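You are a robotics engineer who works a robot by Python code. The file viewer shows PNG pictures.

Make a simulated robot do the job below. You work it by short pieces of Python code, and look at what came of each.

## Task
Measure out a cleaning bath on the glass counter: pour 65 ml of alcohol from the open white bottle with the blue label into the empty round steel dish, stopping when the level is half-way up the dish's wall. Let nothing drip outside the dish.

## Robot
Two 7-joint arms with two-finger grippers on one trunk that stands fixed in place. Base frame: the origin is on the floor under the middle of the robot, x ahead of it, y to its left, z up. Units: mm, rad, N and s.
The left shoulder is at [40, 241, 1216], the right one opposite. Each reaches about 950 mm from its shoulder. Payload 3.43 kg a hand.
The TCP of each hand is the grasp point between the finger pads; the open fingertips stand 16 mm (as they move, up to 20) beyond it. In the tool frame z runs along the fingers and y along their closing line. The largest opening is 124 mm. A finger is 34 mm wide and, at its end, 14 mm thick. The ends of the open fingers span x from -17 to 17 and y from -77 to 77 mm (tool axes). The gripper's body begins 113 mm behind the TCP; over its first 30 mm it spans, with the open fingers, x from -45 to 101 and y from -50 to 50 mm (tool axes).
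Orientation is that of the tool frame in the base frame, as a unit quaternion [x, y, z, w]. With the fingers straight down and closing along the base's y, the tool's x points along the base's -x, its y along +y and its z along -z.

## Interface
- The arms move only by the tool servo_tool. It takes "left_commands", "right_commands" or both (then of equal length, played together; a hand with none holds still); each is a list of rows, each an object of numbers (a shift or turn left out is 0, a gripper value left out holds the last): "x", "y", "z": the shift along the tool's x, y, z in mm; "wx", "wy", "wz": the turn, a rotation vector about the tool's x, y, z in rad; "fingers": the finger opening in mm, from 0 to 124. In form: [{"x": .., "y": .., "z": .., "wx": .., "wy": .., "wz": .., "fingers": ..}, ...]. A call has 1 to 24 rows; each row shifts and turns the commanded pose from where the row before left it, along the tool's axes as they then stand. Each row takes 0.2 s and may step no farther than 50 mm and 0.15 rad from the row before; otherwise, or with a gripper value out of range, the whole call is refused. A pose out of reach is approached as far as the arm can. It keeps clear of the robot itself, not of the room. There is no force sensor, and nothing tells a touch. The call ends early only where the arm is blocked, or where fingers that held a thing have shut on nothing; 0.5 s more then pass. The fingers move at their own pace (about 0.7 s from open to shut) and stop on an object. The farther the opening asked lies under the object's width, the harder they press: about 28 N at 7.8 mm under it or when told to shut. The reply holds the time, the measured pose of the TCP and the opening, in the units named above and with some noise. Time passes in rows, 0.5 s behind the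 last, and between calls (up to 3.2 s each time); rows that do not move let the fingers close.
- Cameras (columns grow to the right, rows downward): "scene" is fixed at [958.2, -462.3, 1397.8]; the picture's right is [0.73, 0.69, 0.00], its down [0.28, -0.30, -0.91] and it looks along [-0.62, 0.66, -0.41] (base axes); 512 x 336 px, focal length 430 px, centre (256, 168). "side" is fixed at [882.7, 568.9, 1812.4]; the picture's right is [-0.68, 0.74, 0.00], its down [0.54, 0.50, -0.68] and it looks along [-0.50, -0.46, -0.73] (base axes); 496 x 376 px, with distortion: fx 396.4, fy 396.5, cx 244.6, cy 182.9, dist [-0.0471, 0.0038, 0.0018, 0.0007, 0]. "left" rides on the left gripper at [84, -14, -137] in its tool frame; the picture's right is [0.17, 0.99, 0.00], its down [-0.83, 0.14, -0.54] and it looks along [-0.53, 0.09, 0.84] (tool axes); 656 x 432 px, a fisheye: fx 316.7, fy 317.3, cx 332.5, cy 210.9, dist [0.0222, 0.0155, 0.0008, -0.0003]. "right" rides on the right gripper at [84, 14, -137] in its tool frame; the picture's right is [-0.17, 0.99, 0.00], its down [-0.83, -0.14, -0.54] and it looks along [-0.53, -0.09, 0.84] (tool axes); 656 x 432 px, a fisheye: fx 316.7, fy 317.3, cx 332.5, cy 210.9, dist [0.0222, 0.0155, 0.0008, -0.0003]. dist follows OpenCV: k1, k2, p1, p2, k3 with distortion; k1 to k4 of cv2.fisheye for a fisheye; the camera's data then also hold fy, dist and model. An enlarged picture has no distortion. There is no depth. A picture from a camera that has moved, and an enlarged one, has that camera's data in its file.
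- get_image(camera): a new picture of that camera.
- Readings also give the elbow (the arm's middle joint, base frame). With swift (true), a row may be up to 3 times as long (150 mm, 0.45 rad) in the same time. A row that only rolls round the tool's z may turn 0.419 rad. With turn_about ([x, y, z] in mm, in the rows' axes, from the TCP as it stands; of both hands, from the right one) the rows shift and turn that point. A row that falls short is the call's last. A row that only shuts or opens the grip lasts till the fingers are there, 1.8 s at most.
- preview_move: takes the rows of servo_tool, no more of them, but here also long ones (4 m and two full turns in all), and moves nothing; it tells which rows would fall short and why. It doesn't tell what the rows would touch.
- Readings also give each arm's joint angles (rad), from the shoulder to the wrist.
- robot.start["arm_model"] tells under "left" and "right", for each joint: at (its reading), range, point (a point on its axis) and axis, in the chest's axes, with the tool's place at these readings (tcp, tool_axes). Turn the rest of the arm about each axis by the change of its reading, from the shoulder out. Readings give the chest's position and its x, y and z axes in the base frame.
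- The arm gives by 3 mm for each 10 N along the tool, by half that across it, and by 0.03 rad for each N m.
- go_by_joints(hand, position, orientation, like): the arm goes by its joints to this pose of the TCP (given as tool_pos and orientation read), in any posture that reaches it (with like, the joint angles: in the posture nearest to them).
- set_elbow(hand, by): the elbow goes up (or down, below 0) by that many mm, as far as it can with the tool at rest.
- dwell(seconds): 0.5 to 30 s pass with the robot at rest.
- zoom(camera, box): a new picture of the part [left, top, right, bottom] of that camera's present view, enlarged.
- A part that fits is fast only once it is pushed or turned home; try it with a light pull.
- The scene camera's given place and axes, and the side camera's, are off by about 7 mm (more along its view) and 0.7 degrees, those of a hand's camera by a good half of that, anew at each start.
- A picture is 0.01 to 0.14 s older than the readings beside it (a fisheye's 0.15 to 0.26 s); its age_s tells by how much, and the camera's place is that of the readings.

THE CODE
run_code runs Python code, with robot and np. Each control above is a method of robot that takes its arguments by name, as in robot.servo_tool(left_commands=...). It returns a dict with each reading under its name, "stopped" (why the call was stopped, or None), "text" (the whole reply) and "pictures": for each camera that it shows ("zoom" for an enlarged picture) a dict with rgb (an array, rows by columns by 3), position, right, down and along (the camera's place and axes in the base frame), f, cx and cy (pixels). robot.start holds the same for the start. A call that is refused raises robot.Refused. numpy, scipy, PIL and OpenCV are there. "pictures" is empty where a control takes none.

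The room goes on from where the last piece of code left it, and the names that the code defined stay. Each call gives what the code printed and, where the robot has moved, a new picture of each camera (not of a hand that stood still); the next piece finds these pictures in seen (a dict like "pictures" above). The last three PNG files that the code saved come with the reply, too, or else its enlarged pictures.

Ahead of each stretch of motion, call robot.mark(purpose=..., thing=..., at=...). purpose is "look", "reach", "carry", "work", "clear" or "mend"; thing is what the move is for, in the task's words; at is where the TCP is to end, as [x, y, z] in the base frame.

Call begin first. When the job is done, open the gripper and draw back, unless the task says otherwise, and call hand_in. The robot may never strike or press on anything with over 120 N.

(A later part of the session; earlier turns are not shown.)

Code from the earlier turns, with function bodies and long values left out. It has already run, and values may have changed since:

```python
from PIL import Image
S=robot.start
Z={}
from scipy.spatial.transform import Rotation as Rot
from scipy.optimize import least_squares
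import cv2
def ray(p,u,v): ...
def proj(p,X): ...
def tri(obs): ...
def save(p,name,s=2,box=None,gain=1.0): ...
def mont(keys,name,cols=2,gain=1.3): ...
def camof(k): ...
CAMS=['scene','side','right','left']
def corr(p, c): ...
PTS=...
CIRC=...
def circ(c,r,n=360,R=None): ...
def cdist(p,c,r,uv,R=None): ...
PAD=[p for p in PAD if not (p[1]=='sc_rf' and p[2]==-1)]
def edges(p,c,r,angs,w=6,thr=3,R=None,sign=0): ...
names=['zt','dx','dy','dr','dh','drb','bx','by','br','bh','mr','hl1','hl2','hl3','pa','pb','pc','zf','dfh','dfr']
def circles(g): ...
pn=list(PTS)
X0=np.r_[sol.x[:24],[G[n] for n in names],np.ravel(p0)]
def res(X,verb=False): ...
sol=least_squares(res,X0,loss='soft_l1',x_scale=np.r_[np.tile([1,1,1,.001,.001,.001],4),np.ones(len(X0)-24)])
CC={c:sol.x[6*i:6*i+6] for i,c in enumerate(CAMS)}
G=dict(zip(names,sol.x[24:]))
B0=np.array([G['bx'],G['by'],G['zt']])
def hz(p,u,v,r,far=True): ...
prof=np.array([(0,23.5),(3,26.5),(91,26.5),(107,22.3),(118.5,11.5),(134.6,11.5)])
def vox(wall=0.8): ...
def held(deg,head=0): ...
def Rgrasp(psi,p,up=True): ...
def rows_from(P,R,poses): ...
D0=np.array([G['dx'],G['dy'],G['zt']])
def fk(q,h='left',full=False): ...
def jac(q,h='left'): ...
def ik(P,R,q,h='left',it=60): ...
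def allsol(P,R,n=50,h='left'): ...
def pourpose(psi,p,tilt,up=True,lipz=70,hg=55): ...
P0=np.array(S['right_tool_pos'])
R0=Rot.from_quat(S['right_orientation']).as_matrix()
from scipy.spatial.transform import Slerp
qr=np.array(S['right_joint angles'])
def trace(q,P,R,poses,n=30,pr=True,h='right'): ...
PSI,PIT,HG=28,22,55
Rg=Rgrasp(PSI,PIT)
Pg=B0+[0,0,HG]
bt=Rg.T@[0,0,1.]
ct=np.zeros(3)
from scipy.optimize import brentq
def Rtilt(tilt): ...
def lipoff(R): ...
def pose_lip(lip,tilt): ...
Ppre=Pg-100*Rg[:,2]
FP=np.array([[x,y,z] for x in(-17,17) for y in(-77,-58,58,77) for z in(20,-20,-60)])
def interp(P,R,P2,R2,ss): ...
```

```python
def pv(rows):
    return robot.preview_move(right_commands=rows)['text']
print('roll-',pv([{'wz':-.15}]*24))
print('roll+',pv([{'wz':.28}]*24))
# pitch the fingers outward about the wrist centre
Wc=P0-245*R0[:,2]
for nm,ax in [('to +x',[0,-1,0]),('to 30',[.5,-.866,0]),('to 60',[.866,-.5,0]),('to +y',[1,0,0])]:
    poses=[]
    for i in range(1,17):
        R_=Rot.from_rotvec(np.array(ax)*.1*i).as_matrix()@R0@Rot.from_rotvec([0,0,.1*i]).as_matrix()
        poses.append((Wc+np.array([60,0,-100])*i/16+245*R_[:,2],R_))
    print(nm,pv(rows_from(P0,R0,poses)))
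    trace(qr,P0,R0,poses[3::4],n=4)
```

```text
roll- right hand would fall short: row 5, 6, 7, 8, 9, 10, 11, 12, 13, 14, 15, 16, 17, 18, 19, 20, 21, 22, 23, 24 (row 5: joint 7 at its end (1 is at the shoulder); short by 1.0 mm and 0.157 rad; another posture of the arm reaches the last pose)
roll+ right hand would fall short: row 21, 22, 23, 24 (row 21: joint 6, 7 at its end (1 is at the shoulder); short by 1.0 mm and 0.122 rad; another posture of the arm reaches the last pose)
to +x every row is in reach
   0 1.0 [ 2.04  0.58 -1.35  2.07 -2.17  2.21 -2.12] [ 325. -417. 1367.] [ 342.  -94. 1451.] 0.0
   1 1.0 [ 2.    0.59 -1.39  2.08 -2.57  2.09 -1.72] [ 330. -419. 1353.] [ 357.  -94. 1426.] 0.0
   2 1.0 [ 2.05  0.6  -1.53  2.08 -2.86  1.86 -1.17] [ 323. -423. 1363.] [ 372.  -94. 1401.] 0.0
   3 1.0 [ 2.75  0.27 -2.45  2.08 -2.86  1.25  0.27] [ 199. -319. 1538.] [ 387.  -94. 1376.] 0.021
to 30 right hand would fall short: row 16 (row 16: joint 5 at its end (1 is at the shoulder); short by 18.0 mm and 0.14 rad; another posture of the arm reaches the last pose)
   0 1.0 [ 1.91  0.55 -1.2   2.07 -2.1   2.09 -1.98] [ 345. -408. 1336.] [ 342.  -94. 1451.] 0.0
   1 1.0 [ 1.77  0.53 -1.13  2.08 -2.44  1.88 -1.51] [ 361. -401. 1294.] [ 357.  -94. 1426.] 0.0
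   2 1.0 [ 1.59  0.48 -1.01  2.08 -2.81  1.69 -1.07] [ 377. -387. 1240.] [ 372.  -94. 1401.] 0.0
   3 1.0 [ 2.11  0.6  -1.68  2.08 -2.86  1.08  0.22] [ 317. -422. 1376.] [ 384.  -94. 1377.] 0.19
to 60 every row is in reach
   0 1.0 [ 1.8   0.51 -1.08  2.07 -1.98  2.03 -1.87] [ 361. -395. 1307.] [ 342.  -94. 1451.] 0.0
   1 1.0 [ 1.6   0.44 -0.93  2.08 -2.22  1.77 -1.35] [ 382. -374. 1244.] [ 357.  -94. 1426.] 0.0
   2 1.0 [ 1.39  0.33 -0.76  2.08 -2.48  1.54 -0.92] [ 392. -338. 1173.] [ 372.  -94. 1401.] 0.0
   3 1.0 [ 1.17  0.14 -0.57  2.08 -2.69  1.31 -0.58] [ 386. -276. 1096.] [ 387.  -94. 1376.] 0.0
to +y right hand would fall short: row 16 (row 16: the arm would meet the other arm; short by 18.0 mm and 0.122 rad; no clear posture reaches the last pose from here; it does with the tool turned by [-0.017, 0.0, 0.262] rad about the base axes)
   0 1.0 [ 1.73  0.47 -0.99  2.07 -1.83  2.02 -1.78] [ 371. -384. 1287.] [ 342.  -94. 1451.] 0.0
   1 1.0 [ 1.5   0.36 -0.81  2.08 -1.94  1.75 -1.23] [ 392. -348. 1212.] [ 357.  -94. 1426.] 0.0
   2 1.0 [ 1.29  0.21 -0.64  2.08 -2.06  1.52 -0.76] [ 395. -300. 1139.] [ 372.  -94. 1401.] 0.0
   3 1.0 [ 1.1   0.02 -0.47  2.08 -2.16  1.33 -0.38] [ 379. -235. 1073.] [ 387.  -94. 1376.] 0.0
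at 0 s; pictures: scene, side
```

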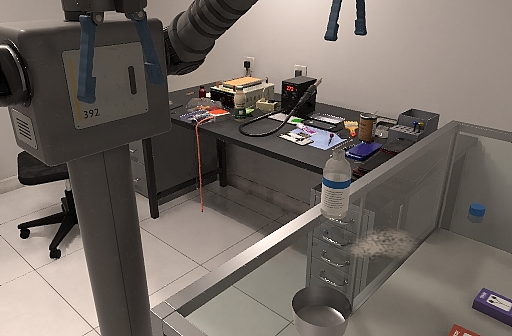

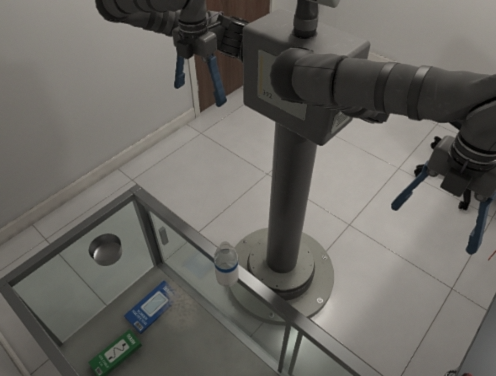

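```python
import re
def j7est(rows,sgn=-1):
    n=24-len(rows);st=(5.8 if sgn>0 else 5.8)/n
    t=pv(rows+[{'wz':sgn*st}]*n)
    m=re.search(r'\(row (\d+): (.*?); short by ([\d.]+) mm and ([\d.]+) rad',t)
    if not m: return t
    k=int(m.group(1))-len(rows)
    return round(sgn*3.0-sgn*(k*st-float(m.group(4))),2),m.group(2)
for s in(.3,.4,.5,.6,.7,.8,.9,1.0):
    rows=rows_from(P0,R0,interp(P0,R0,Ppre,Rg,[s]))
    print(s,j7est(rows,-1),j7est(rows,1))
base=[(Ppre,Rg),(Pg,Rg),(Pg+[0,0,40],Rg),pose_lip(D0+[0,0,100],60),pose_lip(D0+[0,0,65],85)]
for n in(2,4,5):
    rows=rows_from(P0,R0,base[:n]);print(n,j7est(rows,-1),j7est(rows,1))
```

```text
0.3 (-1.44, 'joint 7 at its end (1 is at the shoulder)') (-2.32, 'joint 3, 7 at its end (1 is at the shoulder)')
0.4 (-1.07, 'joint 7 at its end (1 is at the shoulder)') (-2.19, 'joint 3, 7 at its end (1 is at the shoulder)')
0.5 (-0.52, 'joint 7 at its end (1 is at the shoulder)') (-2.61, 'joint 3, 7 at its end (1 is at the shoulder)')
0.6 (1.33, 'joint 5, 7 at its end (1 is at the shoulder)') (-1.02, 'joint 5, 7 at its end (1 is at the shoulder)')
0.7 (1.22, 'joint 5, 7 at its end (1 is at the shoulder)') (-2.69, "the arm would meet the robot's body")
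0.8 (-0.08, "the arm would meet the robot's body") (-2.69, "the arm would meet the robot's body")
0.9 (-0.18, "the arm would meet the robot's body") (-2.48, "the arm would meet the robot's body")
1.0 (-0.13, "the arm would meet the robot's body") (-2.1, "the arm would meet the robot's body")
2 (-0.27, "the arm would meet the robot's body") (-2.15, "the arm would meet the robot's body")
4 (0.8, 'joint 3, 7 at its end (1 is at the shoulder)') (-1.84, "the arm would meet the robot's body")
5 (1.28, 'joint 3, 7 at its end (1 is at the shoulder)') (-1.35, "the arm would meet the robot's body")
at 0 s; pictures: scene, side
```

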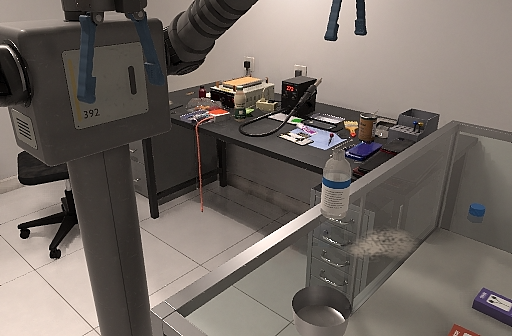

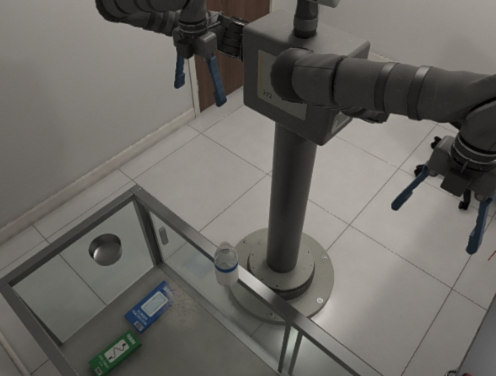

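```python
def ease(n,a=3,b=3):
    v=np.ones(n)
    for i in range(a): v[i]=min(v[i],(i+1)/(a+1))
    for i in range(b): v[-1-i]=min(v[-1-i],(i+1)/(b+1))
    return np.cumsum(v)/v.sum()
def bez(C,s):
    C=[np.array(c,float) for c in C]
    while len(C)>1: C=[a+(b-a)*s for a,b in zip(C[:-1],C[1:])]
    return C[0]
def reach(dl,ss):
    sl=Slerp([0,1],Rot.from_matrix([R0,Rg]))
    C=[P0,[385,-10,1200],Ppre-70*Rg[:,2]+[0,0,25],Ppre]
    return [(bez(C,s),Rot.from_rotvec(np.array(dl)*4*s*(1-s)).as_matrix()@sl(min(1,s)).as_matrix()) for s in ss]
SH=np.array([40,-241,1216.])
for dl in ([0,0,0],[.15,0,0],[.3,0,0],[.3,0,.15],[.45,0,0]):
    poses=reach(dl,ease(24));rows=rows_from(P0,R0,poses)
    print(dl,pv(rows),'max turn',max(np.linalg.norm([r['wx'],r['wy'],r['wz']]) for r in rows).round(3))
    for k in(9,11,13,15,17):
        P,R=poses[k];ve=P-579*R[:,2]
        print('   ',k,P.round(),R[:,2].round(2),ve.round(),round(np.linalg.norm(ve-SH)),j7est(rows[:k+1],-1))
    print('   end',j7est(rows_from(P0,R0,poses[1::2]),-1),j7est(rows_from(P0,R0,poses[1::2]),1))
```

```text
[0, 0, 0] every row is in reach max turn 0.135
    9 [ 387.   27. 1165.] [ 0.11  0.58 -0.81] [ 324. -307. 1635.] 510 (-1.03, 'joint 7 at its end (1 is at the shoulder)')
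    11 [ 400.   56. 1145.] [ 0.21  0.65 -0.73] [ 278. -322. 1566.] 431 (-0.47, 'joint 7 at its end (1 is at the shoulder)')
    13 [ 412.   84. 1124.] [ 0.33  0.69 -0.64] [ 222. -317. 1495.] 342 (1.4, 'joint 5, 7 at its end (1 is at the shoulder)')
    15 [ 425.  110. 1102.] [ 0.46  0.69 -0.56] [ 161. -291. 1426.] 247 (1.3, 'joint 5, 7 at its end (1 is at the shoulder)')
    17 [ 439.  132. 1082.] [ 0.58  0.65 -0.48] [ 101. -245. 1363.] 159 (-0.13, "the arm would meet the robot's body")
   end (-0.12, "the arm would meet the robot's body") (-2.07, "the arm would meet the robot's body")
[0.15, 0, 0] every row is in reach max turn 0.149
    9 [ 387.   27. 1165.] [ 0.11  0.69 -0.72] [ 324. -371. 1582.] 481 (-1.0, 'joint 7 at its end (1 is at the shoulder)')
    11 [ 400.   56. 1145.] [ 0.21  0.75 -0.62] [ 278. -380. 1505.] 400 (-0.29, 'joint 7 at its end (1 is at the shoulder)')
    13 [ 412.   84. 1124.] [ 0.33  0.78 -0.54] [ 222. -366. 1434.] 310 (1.15, 'joint 5, 7 at its end (1 is at the shoulder)')
    15 [ 425.  110. 1102.] [ 0.46  0.76 -0.47] [ 161. -329. 1372.] 216 (0.86, 'joint 5, 7 at its end (1 is at the shoulder)')
    17 [ 439.  132. 1082.] [ 0.58  0.7  -0.42] [ 101. -272. 1323.] 127 (-0.06, "the arm would meet the robot's body")
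   end (-0.12, "the arm would meet the robot's body") (-2.11, "the arm would meet the robot's body")
[0.3, 0, 0] every row is in reach max turn 0.164
    9 [ 387.   27. 1165.] [ 0.11  0.78 -0.61] [ 324. -427. 1520.] 456 (-0.97, 'joint 7 at its end (1 is at the shoulder)')
    11 [ 400.   56. 1145.] [ 0.21  0.84 -0.5 ] [ 278. -429. 1436.] 375 (1.04, 'joint 5, 7 at its end (1 is at the shoulder)')
    13 [ 412.   84. 1124.] [ 0.33  0.85 -0.42] [ 222. -406. 1366.] 287 (0.9, 'joint 5, 7 at its end (1 is at the shoulder)')
    15 [ 425.  110. 1102.] [ 0.46  0.81 -0.36] [ 161. -360. 1314.] 196 (-0.27, 'joint 3, 7 at its end (1 is at the shoulder)')
    17 [ 439.  132. 1082.] [ 0.58  0.74 -0.34] [ 101. -294. 1281.] 104 (0.03, 'joint 3, 7 at its end (1 is at the shoulder)')
   end (-0.16, "the arm would meet the robot's body") (-2.09, "the arm would meet the robot's body")
[0.3, 0, 0.15] every row is in reach max turn 0.15
    9 [ 387.   27. 1165.] [ 0.01  0.79 -0.61] [ 382. -432. 1519.] 495 (-1.26, 'joint 7 at its end (1 is at the shoulder)')
    11 [ 400.   56. 1145.] [ 0.1   0.86 -0.5 ] [ 344. -443. 1434.] 425 (-0.81, 'joint 7 at its end (1 is at the shoulder)')
    13 [ 412.   84. 1124.] [ 0.21  0.89 -0.41] [ 288. -429. 1362.] 344 (0.95, 'joint 5, 7 at its end (1 is at the shoulder)')
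    15 [ 425.  110. 1102.] [ 0.36  0.86 -0.36] [ 219. -390. 1310.] 251 (0.72, 'joint 5, 7 at its end (1 is at the shoulder)')
    17 [ 439.  132. 1082.] [ 0.51  0.79 -0.34] [ 143. -326. 1278.] 147 (-0.08, 'joint 3, 7 at its end (1 is at the shoulder)')
   end (-0.12, "the arm would meet the robot's body") (-2.09, "the arm would meet the robot's body")
[0.45, 0, 0] every row is in reach max turn 0.182
    9 [ 387.   27. 1165.] [ 0.11  0.86 -0.49] [ 324. -473. 1451.] 436 (-0.97, 'joint 7 at its end (1 is at the shoulder)')
    11 [ 400.   56. 1145.] [ 0.21  0.9  -0.37] [ 278. -467. 1360.] 359 (0.86, 'joint 5, 7 at its end (1 is at the shoulder)')
    13 [ 412.   84. 1124.] [ 0.33  0.9  -0.29] [ 222. -436. 1292.] 277 (0.62, 'joint 5, 7 at its end (1 is at the shoulder)')
    15 [ 425.  110. 1102.] [ 0.46  0.85 -0.26] [ 161. -383. 1252.] 190 (-0.27, 'joint 3, 7 at its end (1 is at the shoulder)')
    17 [ 439.  132. 1082.] [ 0.58  0.77 -0.27] [ 101. -312. 1237.] 96 (0.06, 'joint 3, 7 at its end (1 is at the shoulder)')
   end (-0.12, "the arm would meet the robot's body") (-2.09, "the arm would meet the robot's body")
at 0 s; pictures: scene, side
```

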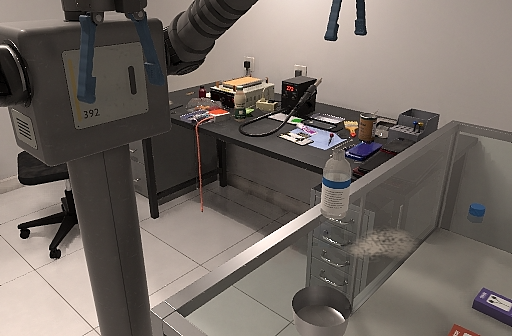

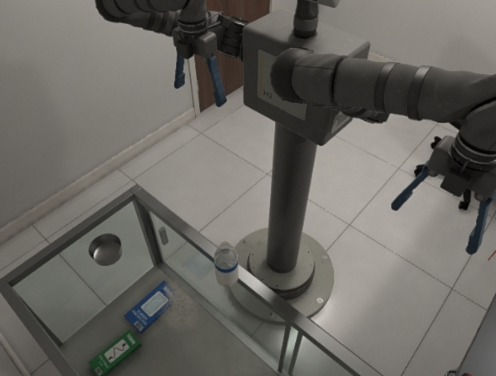

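```python
def reach(dl,ss):
    sl=Slerp([0,1],Rot.from_matrix([R0,Rg]))
    C=[P0,[385,-10,1215],Ppre-80*Rg[:,2]+[0,0,55],Ppre]
    return [(bez(C,s),Rot.from_rotvec(np.array(dl)*4*s*(1-s)).as_matrix()@sl(min(1,s)).as_matrix()) for s in ss]
poses=reach([.26,0,.14],ease(24));rows=rows_from(P0,R0,poses)
t=pv(rows);print(t,max(np.linalg.norm([r['wx'],r['wy'],r['wz']]) for r in rows))
if t.startswith('every row'):
    robot.mark(purpose='reach',thing='open white bottle with the blue label',at=[float(v) for v in Pg])
    r=robot.servo_tool(right_commands=rows);print(r['text'])
    CMD=[Ppre.copy(),Rg.copy()]
    def meas(r): return np.array(r['right_tool_pos']),Rot.from_quat(r['right_orientation']).as_matrix()
    Pm,Rm=meas(r);print(Pm-Ppre,Rot.from_matrix(Rm@Rg.T).as_rotvec())
```

```text
every row is in reach 0.1458221439861412
clock: 6.7
left_tool_pos: [352.0, 530.9, 1260.8]
left_orientation: [0.001, 1.0, 0.001, -0.001]
left_finger_gap: 124.1
left_joint angles: [2.114, -0.168, 1.33, 1.676, 0.168, 2.267, 0.675]
left_elbow: [351.9, 209.7, 1410.1]
right_tool_pos: [472.7, 167.9, 1044.4]
right_orientation: [0.805, 0.2, 0.543, -0.135]
right_finger_gap: 123.8
right_joint angles: [1.922, -0.068, -2.066, 2.15, 0.892, -1.674, -0.464]
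right_elbow: [386.8, -189.3, 1327.9]
right joints allow a turn about the tool's z of: [4.363, -1.222]
chest position: [-0.1, -0.0, 1215.6]
chest axes: [[1.0, 0.0, 0.0], [0.0, 1.0, -0.0001], [0.0, 0.0001, 1.0]]
[0.58304922 1.89001952 1.34105048] [ 0.00016633  0.00000621 -0.00155777]
at 7 s; pictures: scene, right, side
```

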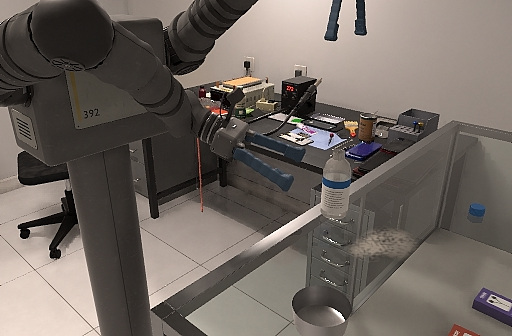

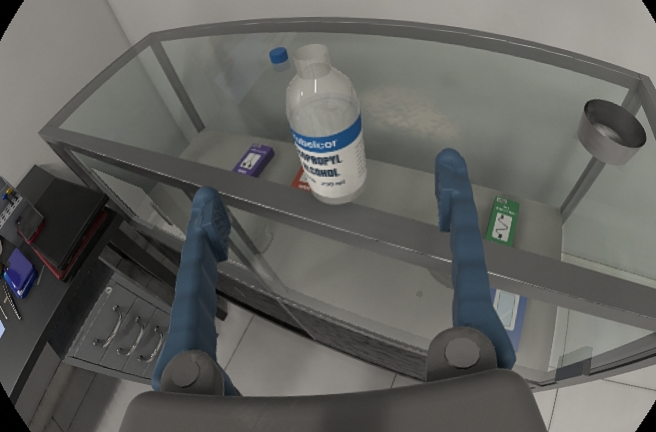

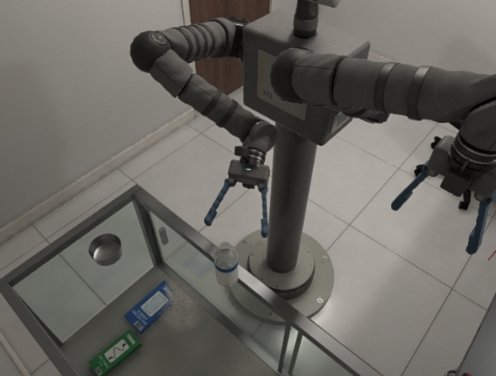

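```python
last=r
Z['r_b2']=robot.zoom(camera='right',box=[240,35,415,210])['pictures']['zoom']
Z['r_d2']=robot.zoom(camera='right',box=[568,88,654,174])['pictures']['zoom']
def overlay(p,cl,name,s=2,gain=1.3,n=72):
    im=cv2.resize(np.clip(p['rgb']*gain,0,255).astype(np.uint8),None,fx=s,fy=s,interpolation=cv2.INTER_CUBIC)
    for c in cl:
        for q in proj(p,circ(c[0],c[1],n,c[2] if len(c)>2 else None)):
            if np.all(np.abs(q)<1e4):cv2.circle(im,tuple(int(round(a)) for a in (q+.5)*s-.5),1,(255,0,0),-1)
    Image.fromarray(im).save(name)
cs=circles(G)
overlay(corr(Z['r_b2'],CC['right']),list(cs.values()),'a.png',s=1.5)
overlay(corr(Z['r_d2'],CC['right']),list(cs.values()),'b.png',s=1.5)
overlay(Z['r_b2'],list(cs.values()),'c.png',s=1.5)
```

```text
at 7 s; pictures: a.png, b.png, c.png
```

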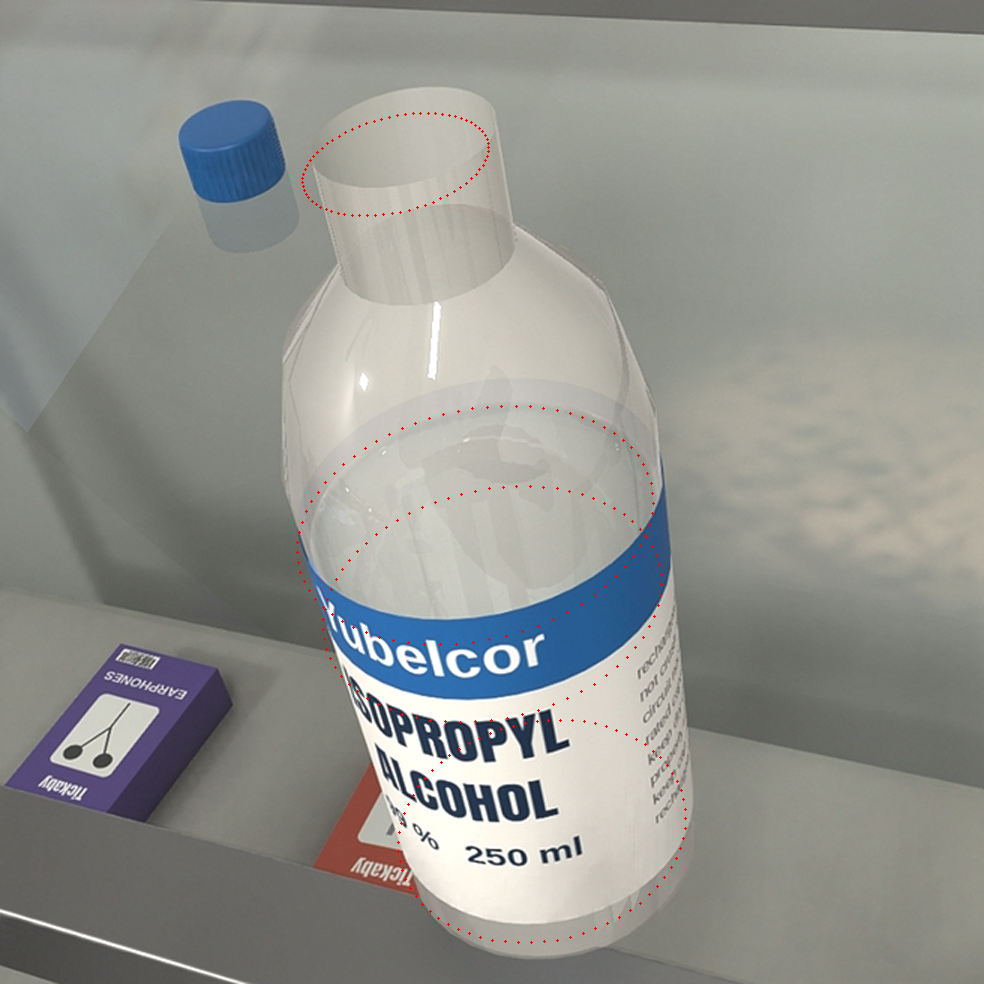

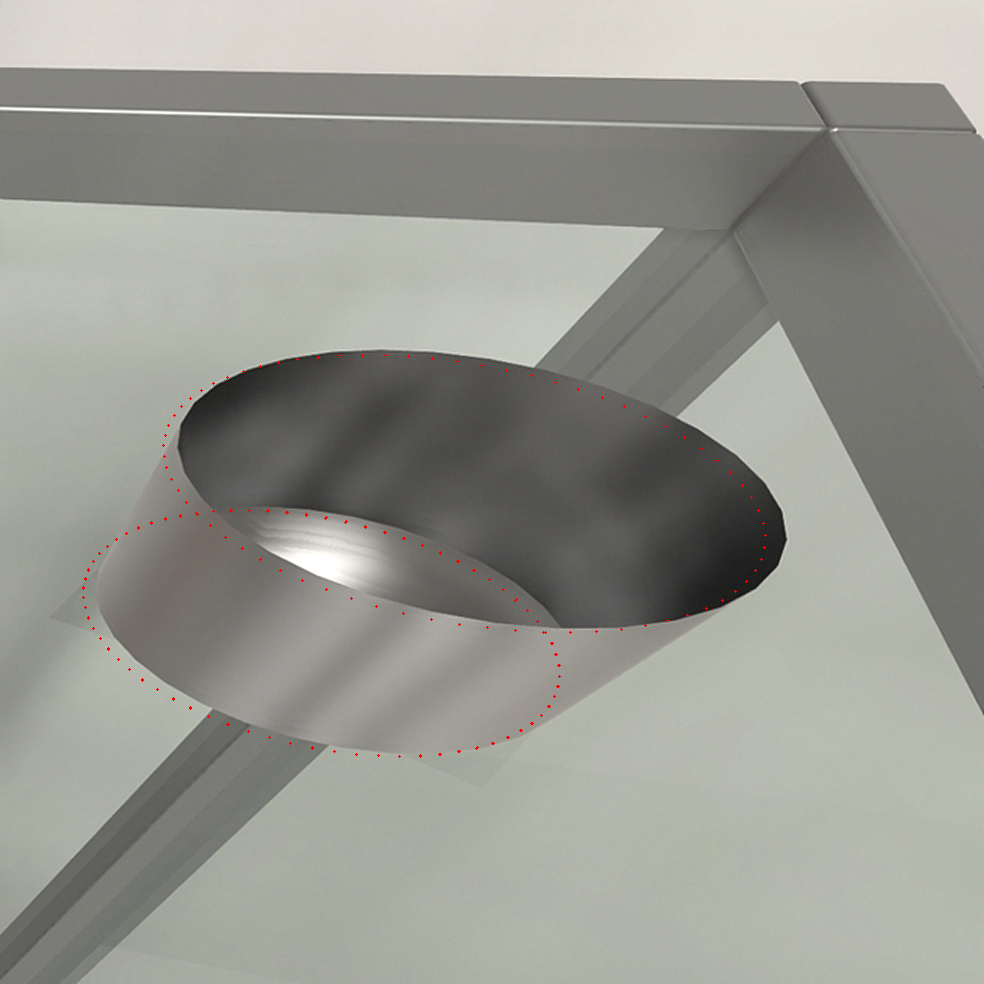

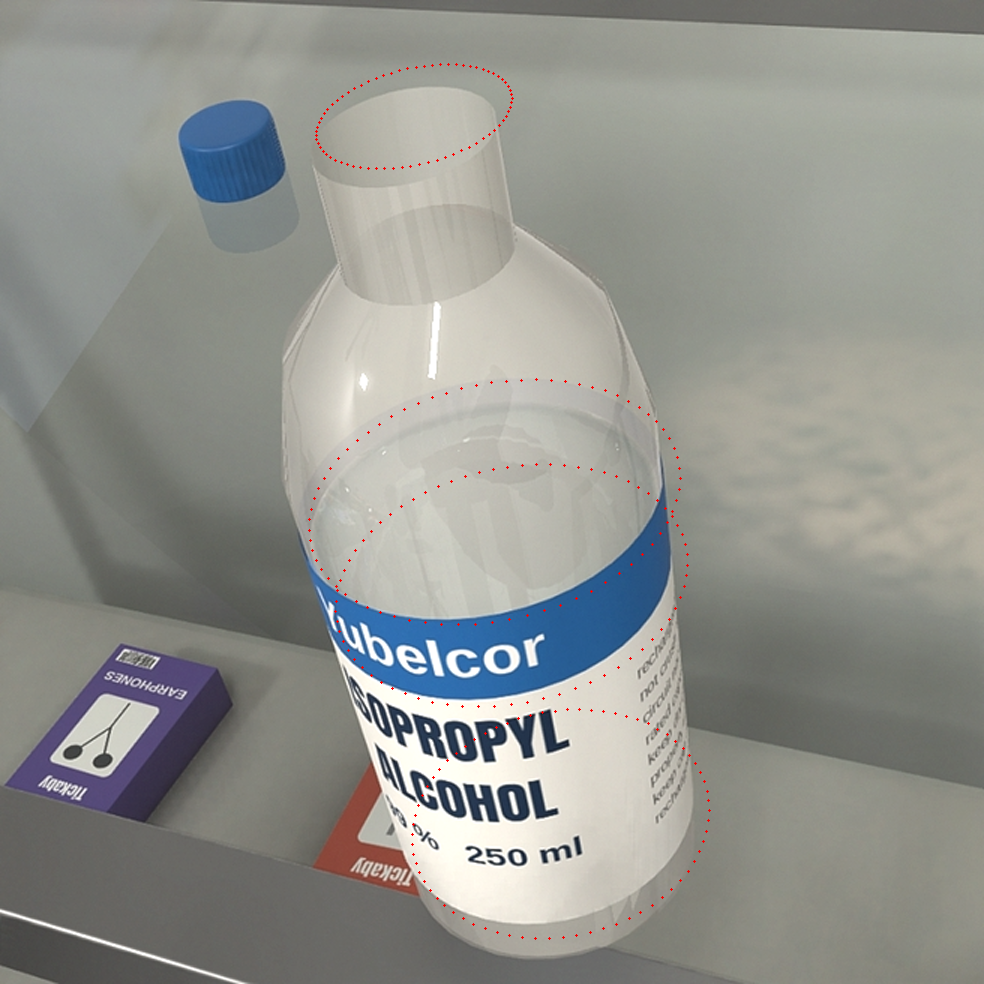

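```python
Z['sc_rf2']=robot.zoom(camera='scene',box=[240,135,340,200])['pictures']['zoom']
Z['si_rf2']=robot.zoom(camera='side',box=[196,190,280,253])['pictures']['zoom']
Pm,Rm=meas(last)
for k,nm in(('sc_rf2','a.png'),('si_rf2','b.png')):
    p=corr(Z[k],CC[camof(k)])
    W=[Pm+Rm@[sx*G['pa'],sy*G['pb'],G['pc']] for sx in(1,-1) for sy in(1,-1)]
    print(k,proj(p,np.array(W)).round(1).tolist())
    overlay(p,[(w,0.01) for w in W],nm,s=2.5,gain=1.6,n=2)
```

```text
sc_rf2 [[194.5, 162.3], [253.0, 54.3], [168.9, 215.8], [229.4, 103.4]]
si_rf2 [[117.4, 119.0], [386.1, 172.7], [126.9, 136.5], [389.4, 189.4]]
at 7 s; pictures: a.png, b.png
```

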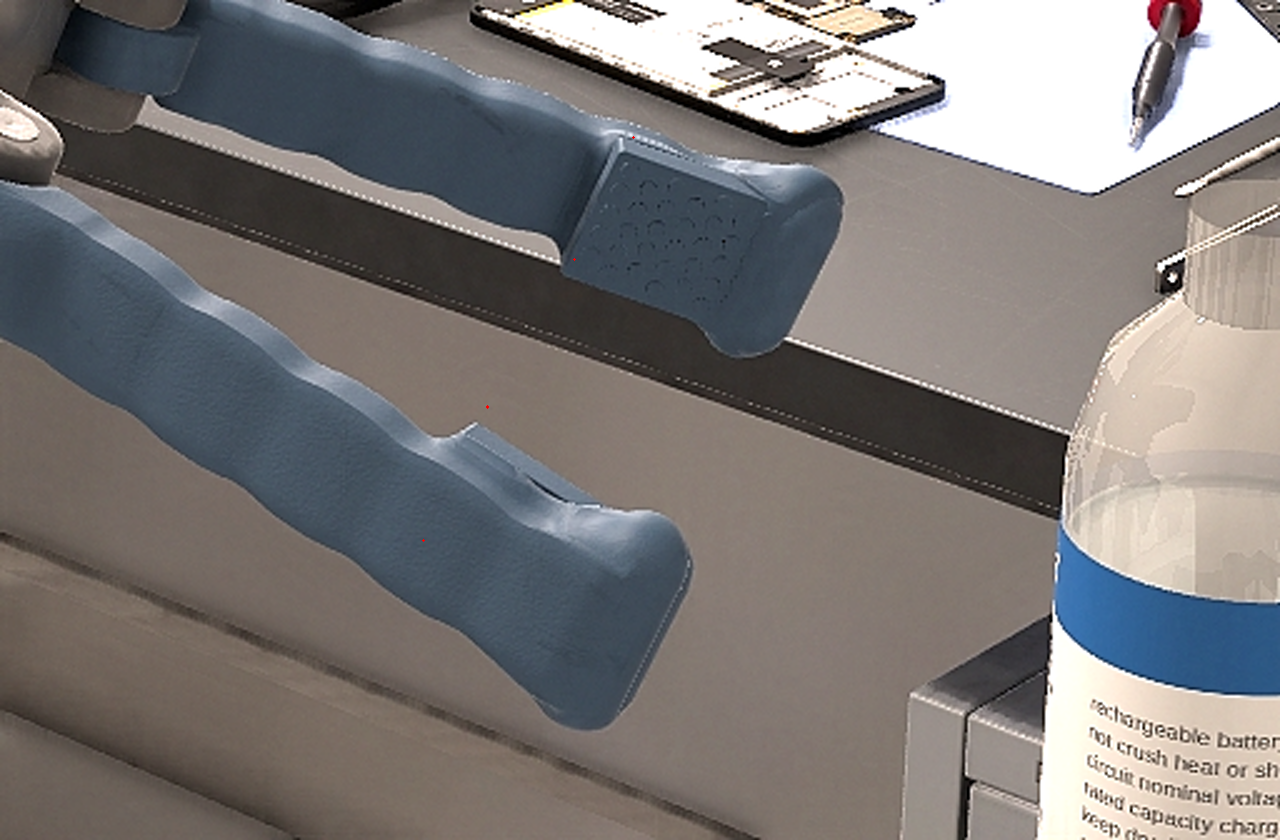

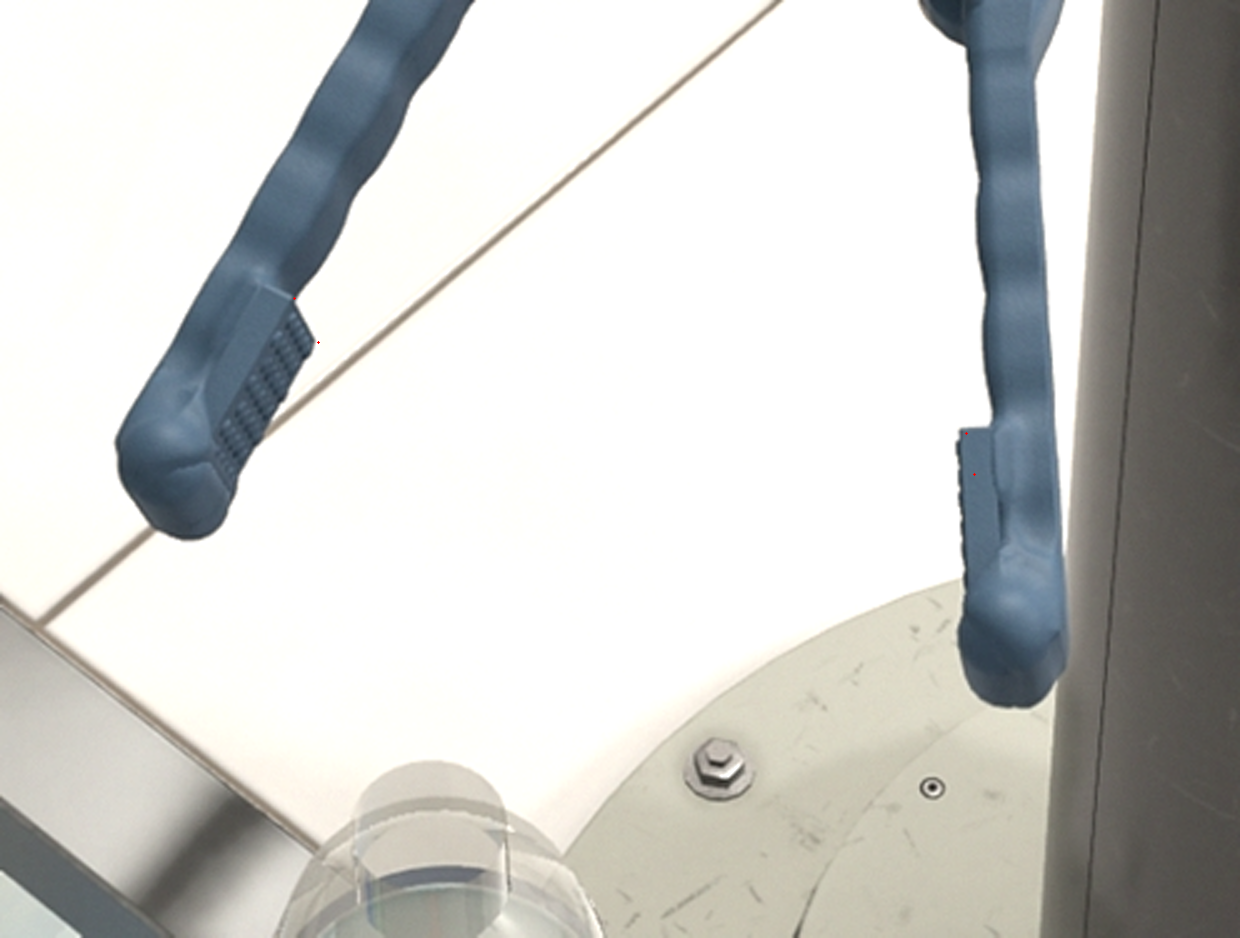

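```python
POSE={'left':(np.array(S['left_tool_pos']),Rot.from_quat(S['left_orientation']).as_matrix()),'right':(P0,R0),'right2':(Pm,Rm)}
PAD+= [('right2','sc_rf2',1,1,476/2.5,423/2.5),('right2','sc_rf2',1,-1,624/2.5,153/2.5),('right2','sc_rf2',-1,-1,563/2.5,275/2.5),
       ('right2','si_rf2',1,1,293/2.5,298/2.5),('right2','si_rf2',-1,1,316/2.5,341/2.5),('right2','si_rf2',1,-1,961/2.5,429/2.5)]
f=lambda L:[(u/1.5,v/1.5) for u,v in L]
CIRC['mouth']['r_b2']=f([(313,155),(430,87),(497,120),(370,187),(440,177),(360,103)])
CIRC['ltop']['r_b2']=f([(450,618),(350,597),(560,595),(640,537),(510,379)])
CIRC['lblue']['r_b2']=f([(480,700),(380,680),(600,667),(655,615)])
CIRC['lbot']['r_b2']=f([(530,923),(450,900),(620,902),(675,855)])
CIRC['rim']['r_d2']=f([(179,440),(390,350),(786,538),(590,629),(535,368),(680,419),(218,512),(720,607)])
CIRC['dbot']['r_d2']=f([(98,590),(214,710),(330,746),(420,755)])
CIRC['dfl']['r_d2']=f([(270,506),(400,531),(556,624)])
PTS['C2'].append(('r_d2',829/1.5,129/1.5))
ZK=list(Z);VIEWPOSE={k:('right2' if k in('r_b2','r_d2') else camof(k)) for k in ZK if camof(k) in('left','right')}
PK=list(POSE);NP=len(X0)
def movecam(p,P,e):
    Q=Rot.from_rotvec(e[3:]).as_matrix();q=dict(p);q['position']=P+e[:3]+Q@(p['position']-P)
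    for a in('right','down','along'):q[a]=Q@p[a]
    return q
def res(X,verb=False):
    C={c:X[6*i:6*i+6] for i,c in enumerate(CAMS)};g=dict(zip(names,X[24:]));P=X[24+len(names):NP].reshape(-1,2);E=dict(zip(PK,X[NP:].reshape(-1,6)))
    cz={k:corr(Z[k],C[camof(k)]) for k in ZK};r=[]
    for k,h in VIEWPOSE.items(): cz[k]=movecam(cz[k],POSE[h][0],E[h])
    for h in PK: r+=list(E[h]/[1,1,1,.004,.004,.004])
    for c in CAMS:
        s=[4,4,7,.007,.007,.007] if c in('scene','side') else [2.3,2.3,4,.004,.004,.004]
        r+=list(C[c]/s)
    for k,xy in zip(pn,P):
        for a,u,v in PTS[k]:
            e=proj(cz[a],[xy[0],xy[1],g['zf']])[0]-[u,v];r+=list(e/1.5)
    for h,a,sx,sy,u,v in PAD:
        W=POSE[h][0]+E[h][:3]+Rot.from_rotvec(E[h][3:]).apply(POSE[h][1]@[sx*g['pa'],sy*g['pb'],g['pc']])
        e=proj(cz[a],W)[0]-[u,v];r+=list(e/(6 if a[0]=='r' else 1.5))
        if verb:print('pad',a,e.round(1))
    for k,(c,rr) in circles(g).items():
        for a,uv in CIRC[k].items():
            if len(uv)==0: continue
            e=cdist(cz[a],c,rr,uv);r+=list(e/1.5)
            if verb and np.sqrt((e**2).mean())>1:print(k,a,len(e),np.sqrt((e**2).mean()).round(2))
    return np.array(r)
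X1=np.r_[sol.x,np.zeros(18)]
sol2=least_squares(res,X1,loss='soft_l1',f_scale=2,x_scale=np.r_[np.tile([1,1,1,.001,.001,.001],4),np.ones(NP-24),np.tile([1,1,1,.001,.001,.001],3)],max_nfev=25)
res(sol2.x,True)
sd=np.sqrt(np.diag(np.linalg.inv(sol2.jac.T@sol2.jac)))
CC={c:sol2.x[6*i:6*i+6] for i,c in enumerate(CAMS)};G=dict(zip(names,sol2.x[24:]))
for c in CAMS:print(c,CC[c].round(4).tolist())
print([(n,round(float(G[n]),1),round(float(s),1)) for n,s in zip(names,sd[24:])])
print(sol2.x[NP:].reshape(-1,6).round(4))
```

```text
pad r_f1 [ 7.8 -2.4]
pad r_f1 [ 4.9 -6.6]
pad r_f2 [3.8 0.7]
pad r_f2 [ 3.5 -1.4]
pad sc_lf [-0.1 -1. ]
pad sc_lf [-0.1  1.1]
pad sc_rf [1.7 0.9]
pad si_rf [1.1 1. ]
pad si_rf [-4.7 -0.6]
pad sc_rf2 [ 0.3 -1.5]
pad sc_rf2 [-1.5 -1.2]
pad sc_rf2 [-0.5 -1.3]
pad si_rf2 [1.3 0.2]
pad si_rf2 [1.2 0.3]
pad si_rf2 [2.6 0.5]
rim si_d 29 1.01
mouth r_b 4 1.67
ltop r_b 3 2.36
lblue r_b 3 1.2
lblue r_b2 4 1.25
lbot r_b2 4 1.53
scene [3.2423, -0.3589, 5.596, 0.0008, 0.0054, 0.0035]
side [-2.762, -1.8783, 1.5017, -0.0031, 0.003, 0.0059]
right [1.6734, 0.087, -11.3485, -0.0023, 0.0025, -0.001]
left [-0.2828, -0.8157, -3.0086, 0.0002, 0.0003, -0.0008]
[('zt', 953.2, 1.2), ('dx', 710.9, 1.2), ('dy', -61.8, 1.0), ('dr', 40.0, 0.1), ('dh', 32.2, 0.3), ('drb', 36.0, 0.3), ('bx', 554.0, 0.8), ('by', 208.9, 0.9), ('br', 27.1, 0.2), ('bh', 134.4, 0.5), ('mr', 11.4, 0.1), ('hl1', 82.0, 0.5), ('hl2', 66.4, 0.5), ('hl3', 11.7, 0.5), ('pa', 12.2, 0.2), ('pb', 56.2, 0.3), ('pc', -23.4, 1.1), ('zf', 949.8, 1.2), ('dfh', -0.1, 0.5), ('dfr', 36.1, 0.5)]
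[[-0.0694  0.0128  0.2454  0.0001 -0.0007  0.0008]
 [ 0.0009  0.2521  0.2008  0.0036 -0.0001 -0.002 ]
 [-0.0288 -0.2806 -0.4894 -0.0034 -0.0001  0.0055]]
at 7 s; pictures: none, as the robot has not moved
```

```python
B0=np.array([G['bx'],G['by'],G['zt']]);D0=np.array([G['dx'],G['dy'],G['zt']])
hd=np.array([np.cos(np.radians(PSI)),np.sin(np.radians(PSI)),0])
Pg=B0+[0,0,53]+3*hd
Pm,Rm=meas(last)
ss=ease(8,2,3)
poses=[(P,R,124-(124-74)*s) for (P,R),s in zip(interp(Pm,Rm,Pg,Rg,ss),ss)]
rows=rows_from(Pm,Rm,poses)+[{'fingers':58},{'fingers':42}]
robot.mark(purpose='reach',thing='open white bottle with the blue label',at=[float(v) for v in Pg])
last=robot.servo_tool(right_commands=rows)
def show(r): print('\n'.join(l for l in r['text'].split('\n') if not l.startswith(('left','chest'))),r['stopped'])
show(last);Pm,Rm=meas(last);print(Pm-Pg)
Z['sc_g']=robot.zoom(camera='scene',box=[270,140,400,228])['pictures']['zoom']
Z['si_g']=robot.zoom(camera='side',box=[180,225,280,300])['pictures']['zoom']
cs=circles(G)
overlay(corr(Z['sc_g'],CC['scene']),list(cs.values()),'a.png',n=36)
overlay(corr(Z['si_g'],CC['side']),list(cs.values()),'b.png',n=36)
```

```text
clock: 9.7
right_tool_pos: [556.7, 209.7, 1006.3]
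right_orientation: [0.803, 0.204, 0.543, -0.136]
right_finger_gap: 49.8
right_joint angles: [1.838, -0.136, -2.149, 1.812, 0.714, -1.361, -0.627]
right_elbow: [388.9, -169.0, 1294.2]
right joints allow a turn about the tool's z of: [4.014, -0.873] None
[ 0.07606071 -0.56525993  0.1026965 ]
at 10 s; pictures: scene, right, side, a.png, b.png
```

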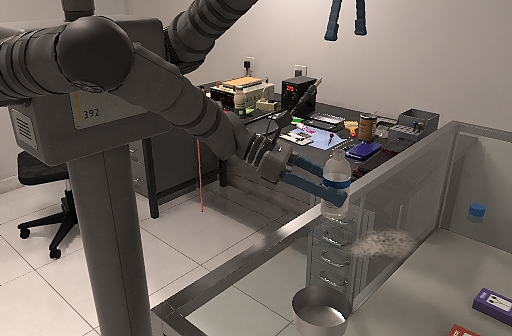

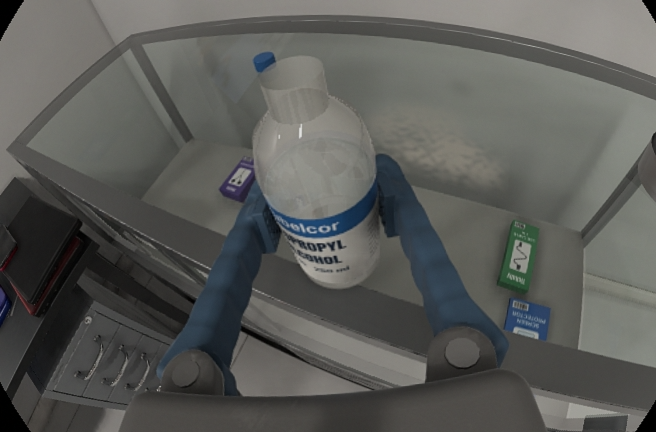

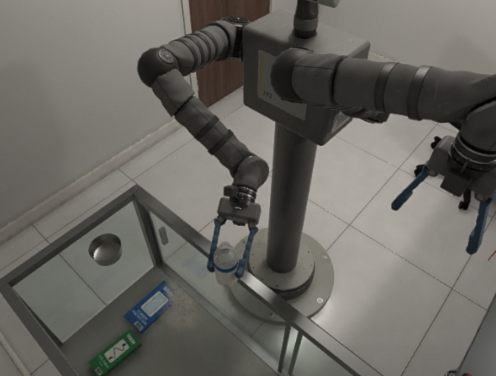

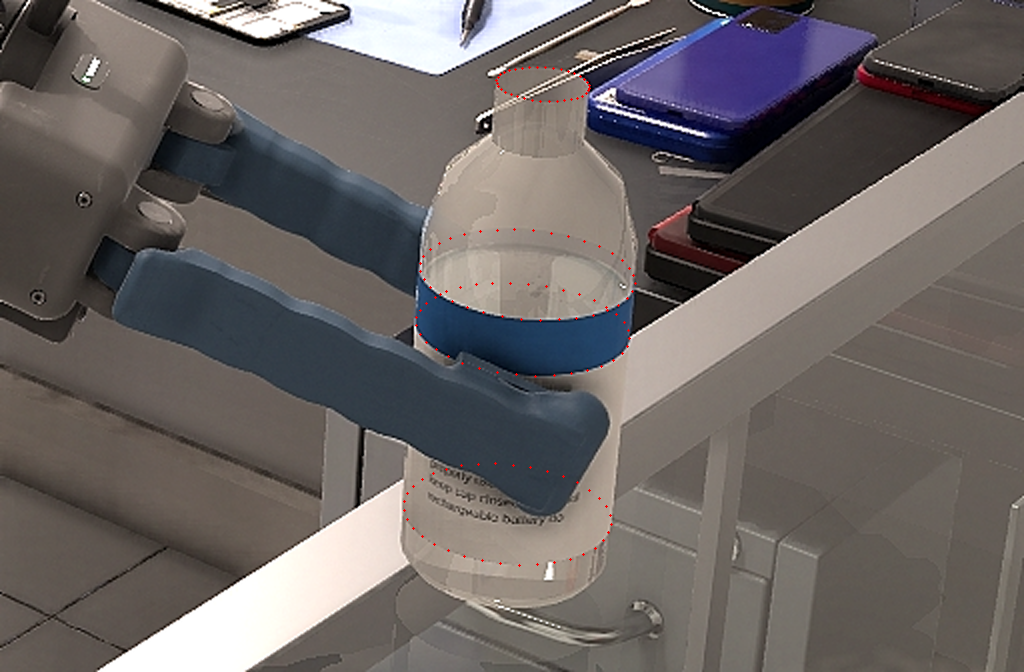

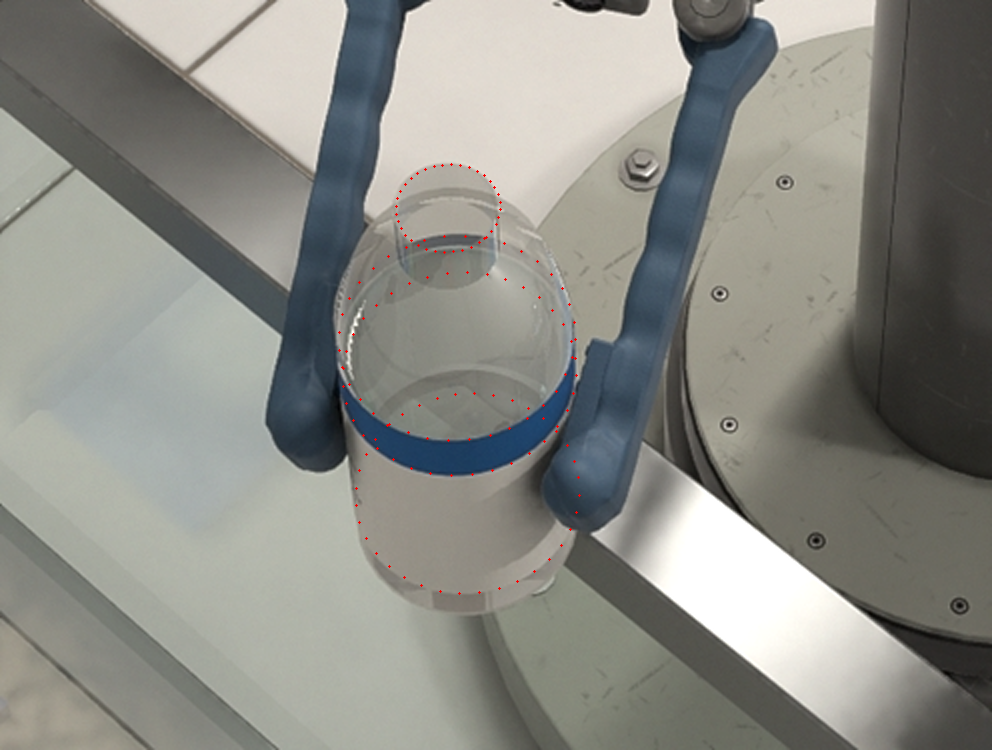

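```python
PG,RG=meas(last);Rg=RG.copy()
ref_hand=seen['right']
Z['r_g']=robot.zoom(camera='right',box=[195,45,445,295])['pictures']['zoom']
Z['sc_d0']=robot.zoom(camera='scene',box=[276,276,368,336])['pictures']['zoom']
HG=53;bt=RG.T@[0,0,1.];ct=RG.T@(B0+[0,0,HG]-PG)
def Rroll(ph): return RG@Rot.from_rotvec([0,0,ph]).as_matrix()
def tilt_of(R): return np.degrees(np.arccos(np.clip((R@bt)[2],-1,1)))
def roll_for(t): return brentq(lambda ph:tilt_of(Rroll(ph))-t,0,2.6)
b80=Rtilt(80)@bt;pd=np.r_[b80[:2],0];pd/=np.linalg.norm(pd);print('pour dir',pd,'ct',ct)
def lipz(t): return np.interp(t,[55,65,70,76,85,95],[112,94,84,73,62,58])
def ppose(t): return pose_lip(D0-8*pd+[0,0,lipz(t)],t)
BP=np.vstack([circ([0,0,h-HG],np.interp(h,prof[:,0],prof[:,1])+.4,24) for h in np.arange(0,135,3.)])@RG+ct
HP=np.array([[x,y,z] for x in(-17,17) for y,z in[(44,20),(-44,20),(46,-20),(-46,-20),(54,-105),(-54,-105)]]+[[x,y,z] for x in(-45,115) for y in(-52,52) for z in(-113,-170)])
def clear(P,R):
    o=[]
    for A in(BP,HP):
        W=P+A@R.T-D0
        o+=[W[:,2].min(),np.hypot(np.clip(np.hypot(W[:,0],W[:,1])-40,0,None),np.clip(W[:,2]-32.2,0,None)).min()]
    return np.round(o)
for t in(55,65,70,76,80,85,90):
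    P,R=ppose(t);print(t,P.round(),clear(P,R))
T1=66;P1,R1=ppose(T1);ph1=roll_for(T1)
def sstep(s,a,b): u=np.clip((s-a)/(b-a),0,1);return u*u*(3-2*u)
ss=ease(19,3,6);ss=np.r_[ss,np.ones(5)]
phs=np.r_[np.zeros(9),ease(15,3,5)]*ph1
Cc=[PG,PG+[0,0,90],P1+[-45,70,45],P1+[0,0,22]]
carry=[(bez(Cc,s)-np.array([0,0,22])*sstep(i,12,23),Rroll(ph)) for i,(s,ph) in enumerate(zip(ss,phs))]
for P,R in carry:print(P.round(),round(tilt_of(R)),clear(P,R),(P+lipoff(R)-D0).round())
rows=rows_from(PG,RG,carry);print(pv(rows))
print(pv(rows_from(PG,RG,carry[1::2]+[ppose(t) for t in(70,76,80,85,92)])))
```

```text
pour dir [ 0.14937215 -0.98878105  0.        ] ct [-1.13783203 -0.5540564  -2.55830321]
55 [ 692.   17. 1027.] [24. 32. 23. 12.]
65 [ 694.   23. 1022.] [24. 27. 18. 15.]
70 [ 696.   25. 1019.] [25. 22. 15. 17.]
76 [ 698.   27. 1016.] [26. 17. 13. 22.]
80 [ 700.   28. 1017.] [30. 15. 15. 25.]
85 [ 703.   28. 1018.] [35. 14. 16. 29.]
90 [ 706.   28. 1023.] [45. 15. 20. 32.]
[ 557.  210. 1011.] 0 [  5. 246.  34. 228.] [-159.  271.  128.]
[ 557.  209. 1019.] 0 [ 13. 245.  43. 227.] [-158.  270.  136.]
[ 560.  206. 1031.] 0 [ 24. 241.  54. 225.] [-156.  267.  147.]
[ 564.  200. 1043.] 0 [ 37. 234.  66. 219.] [-151.  261.  160.]
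[ 571.  192. 1052.] 0 [ 46. 224.  76. 210.] [-145.  253.  169.]
[ 579.  181. 1059.] 0 [ 53. 211.  83. 199.] [-136.  242.  176.]
[ 589.  168. 1064.] 0 [ 58. 196.  87. 185.] [-127.  229.  181.]
[ 600.  154. 1066.] 0 [ 60. 179.  90. 170.] [-116.  215.  183.]
[ 612.  139. 1067.] 0 [ 61. 161.  91. 152.] [-104.  200.  184.]
[ 624.  122. 1067.] 2 [ 60. 142.  89. 134.] [-83. 171. 194.]
[ 637.  106. 1064.] 5 [ 56. 124.  85. 115.] [-69. 151. 192.]
[ 649.   88. 1061.] 9 [ 52. 107.  78.  96.] [-54. 128. 187.]
[ 661.   71. 1057.] 15 [47. 91. 70. 77.] [-38. 103. 180.]
[ 672.   57. 1053.] 21 [42. 77. 62. 61.] [-26.  81. 172.]
[ 680.   45. 1048.] 27 [37. 66. 54. 49.] [-16.  63. 163.]
[ 686.   36. 1044.] 33 [33. 57. 46. 40.] [ -8.  47. 153.]
[ 690.   30. 1039.] 39 [30. 49. 39. 35.] [ -3.  34. 142.]
[ 693.   25. 1035.] 45 [28. 43. 33. 27.] [  0.  24. 131.]
[ 694.   23. 1031.] 51 [26. 39. 28. 21.] [  2.  17. 121.]
[ 694.   23. 1028.] 56 [26. 36. 24. 18.] [  1.  14. 112.]
[ 694.   23. 1025.] 60 [25. 32. 21. 17.] [  0.  11. 104.]
[ 694.   23. 1023.] 63 [25. 29. 19. 16.] [-0.  9. 98.]
[ 694.   23. 1022.] 65 [24. 27. 18. 15.] [-1.  8. 94.]
[ 694.   23. 1021.] 66 [24. 26. 17. 15.] [-1.  8. 92.]
every row is in reach
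every row is in reach
at 10 s; pictures: scene, side, 130_zoom.png, 131_zoom.png
```

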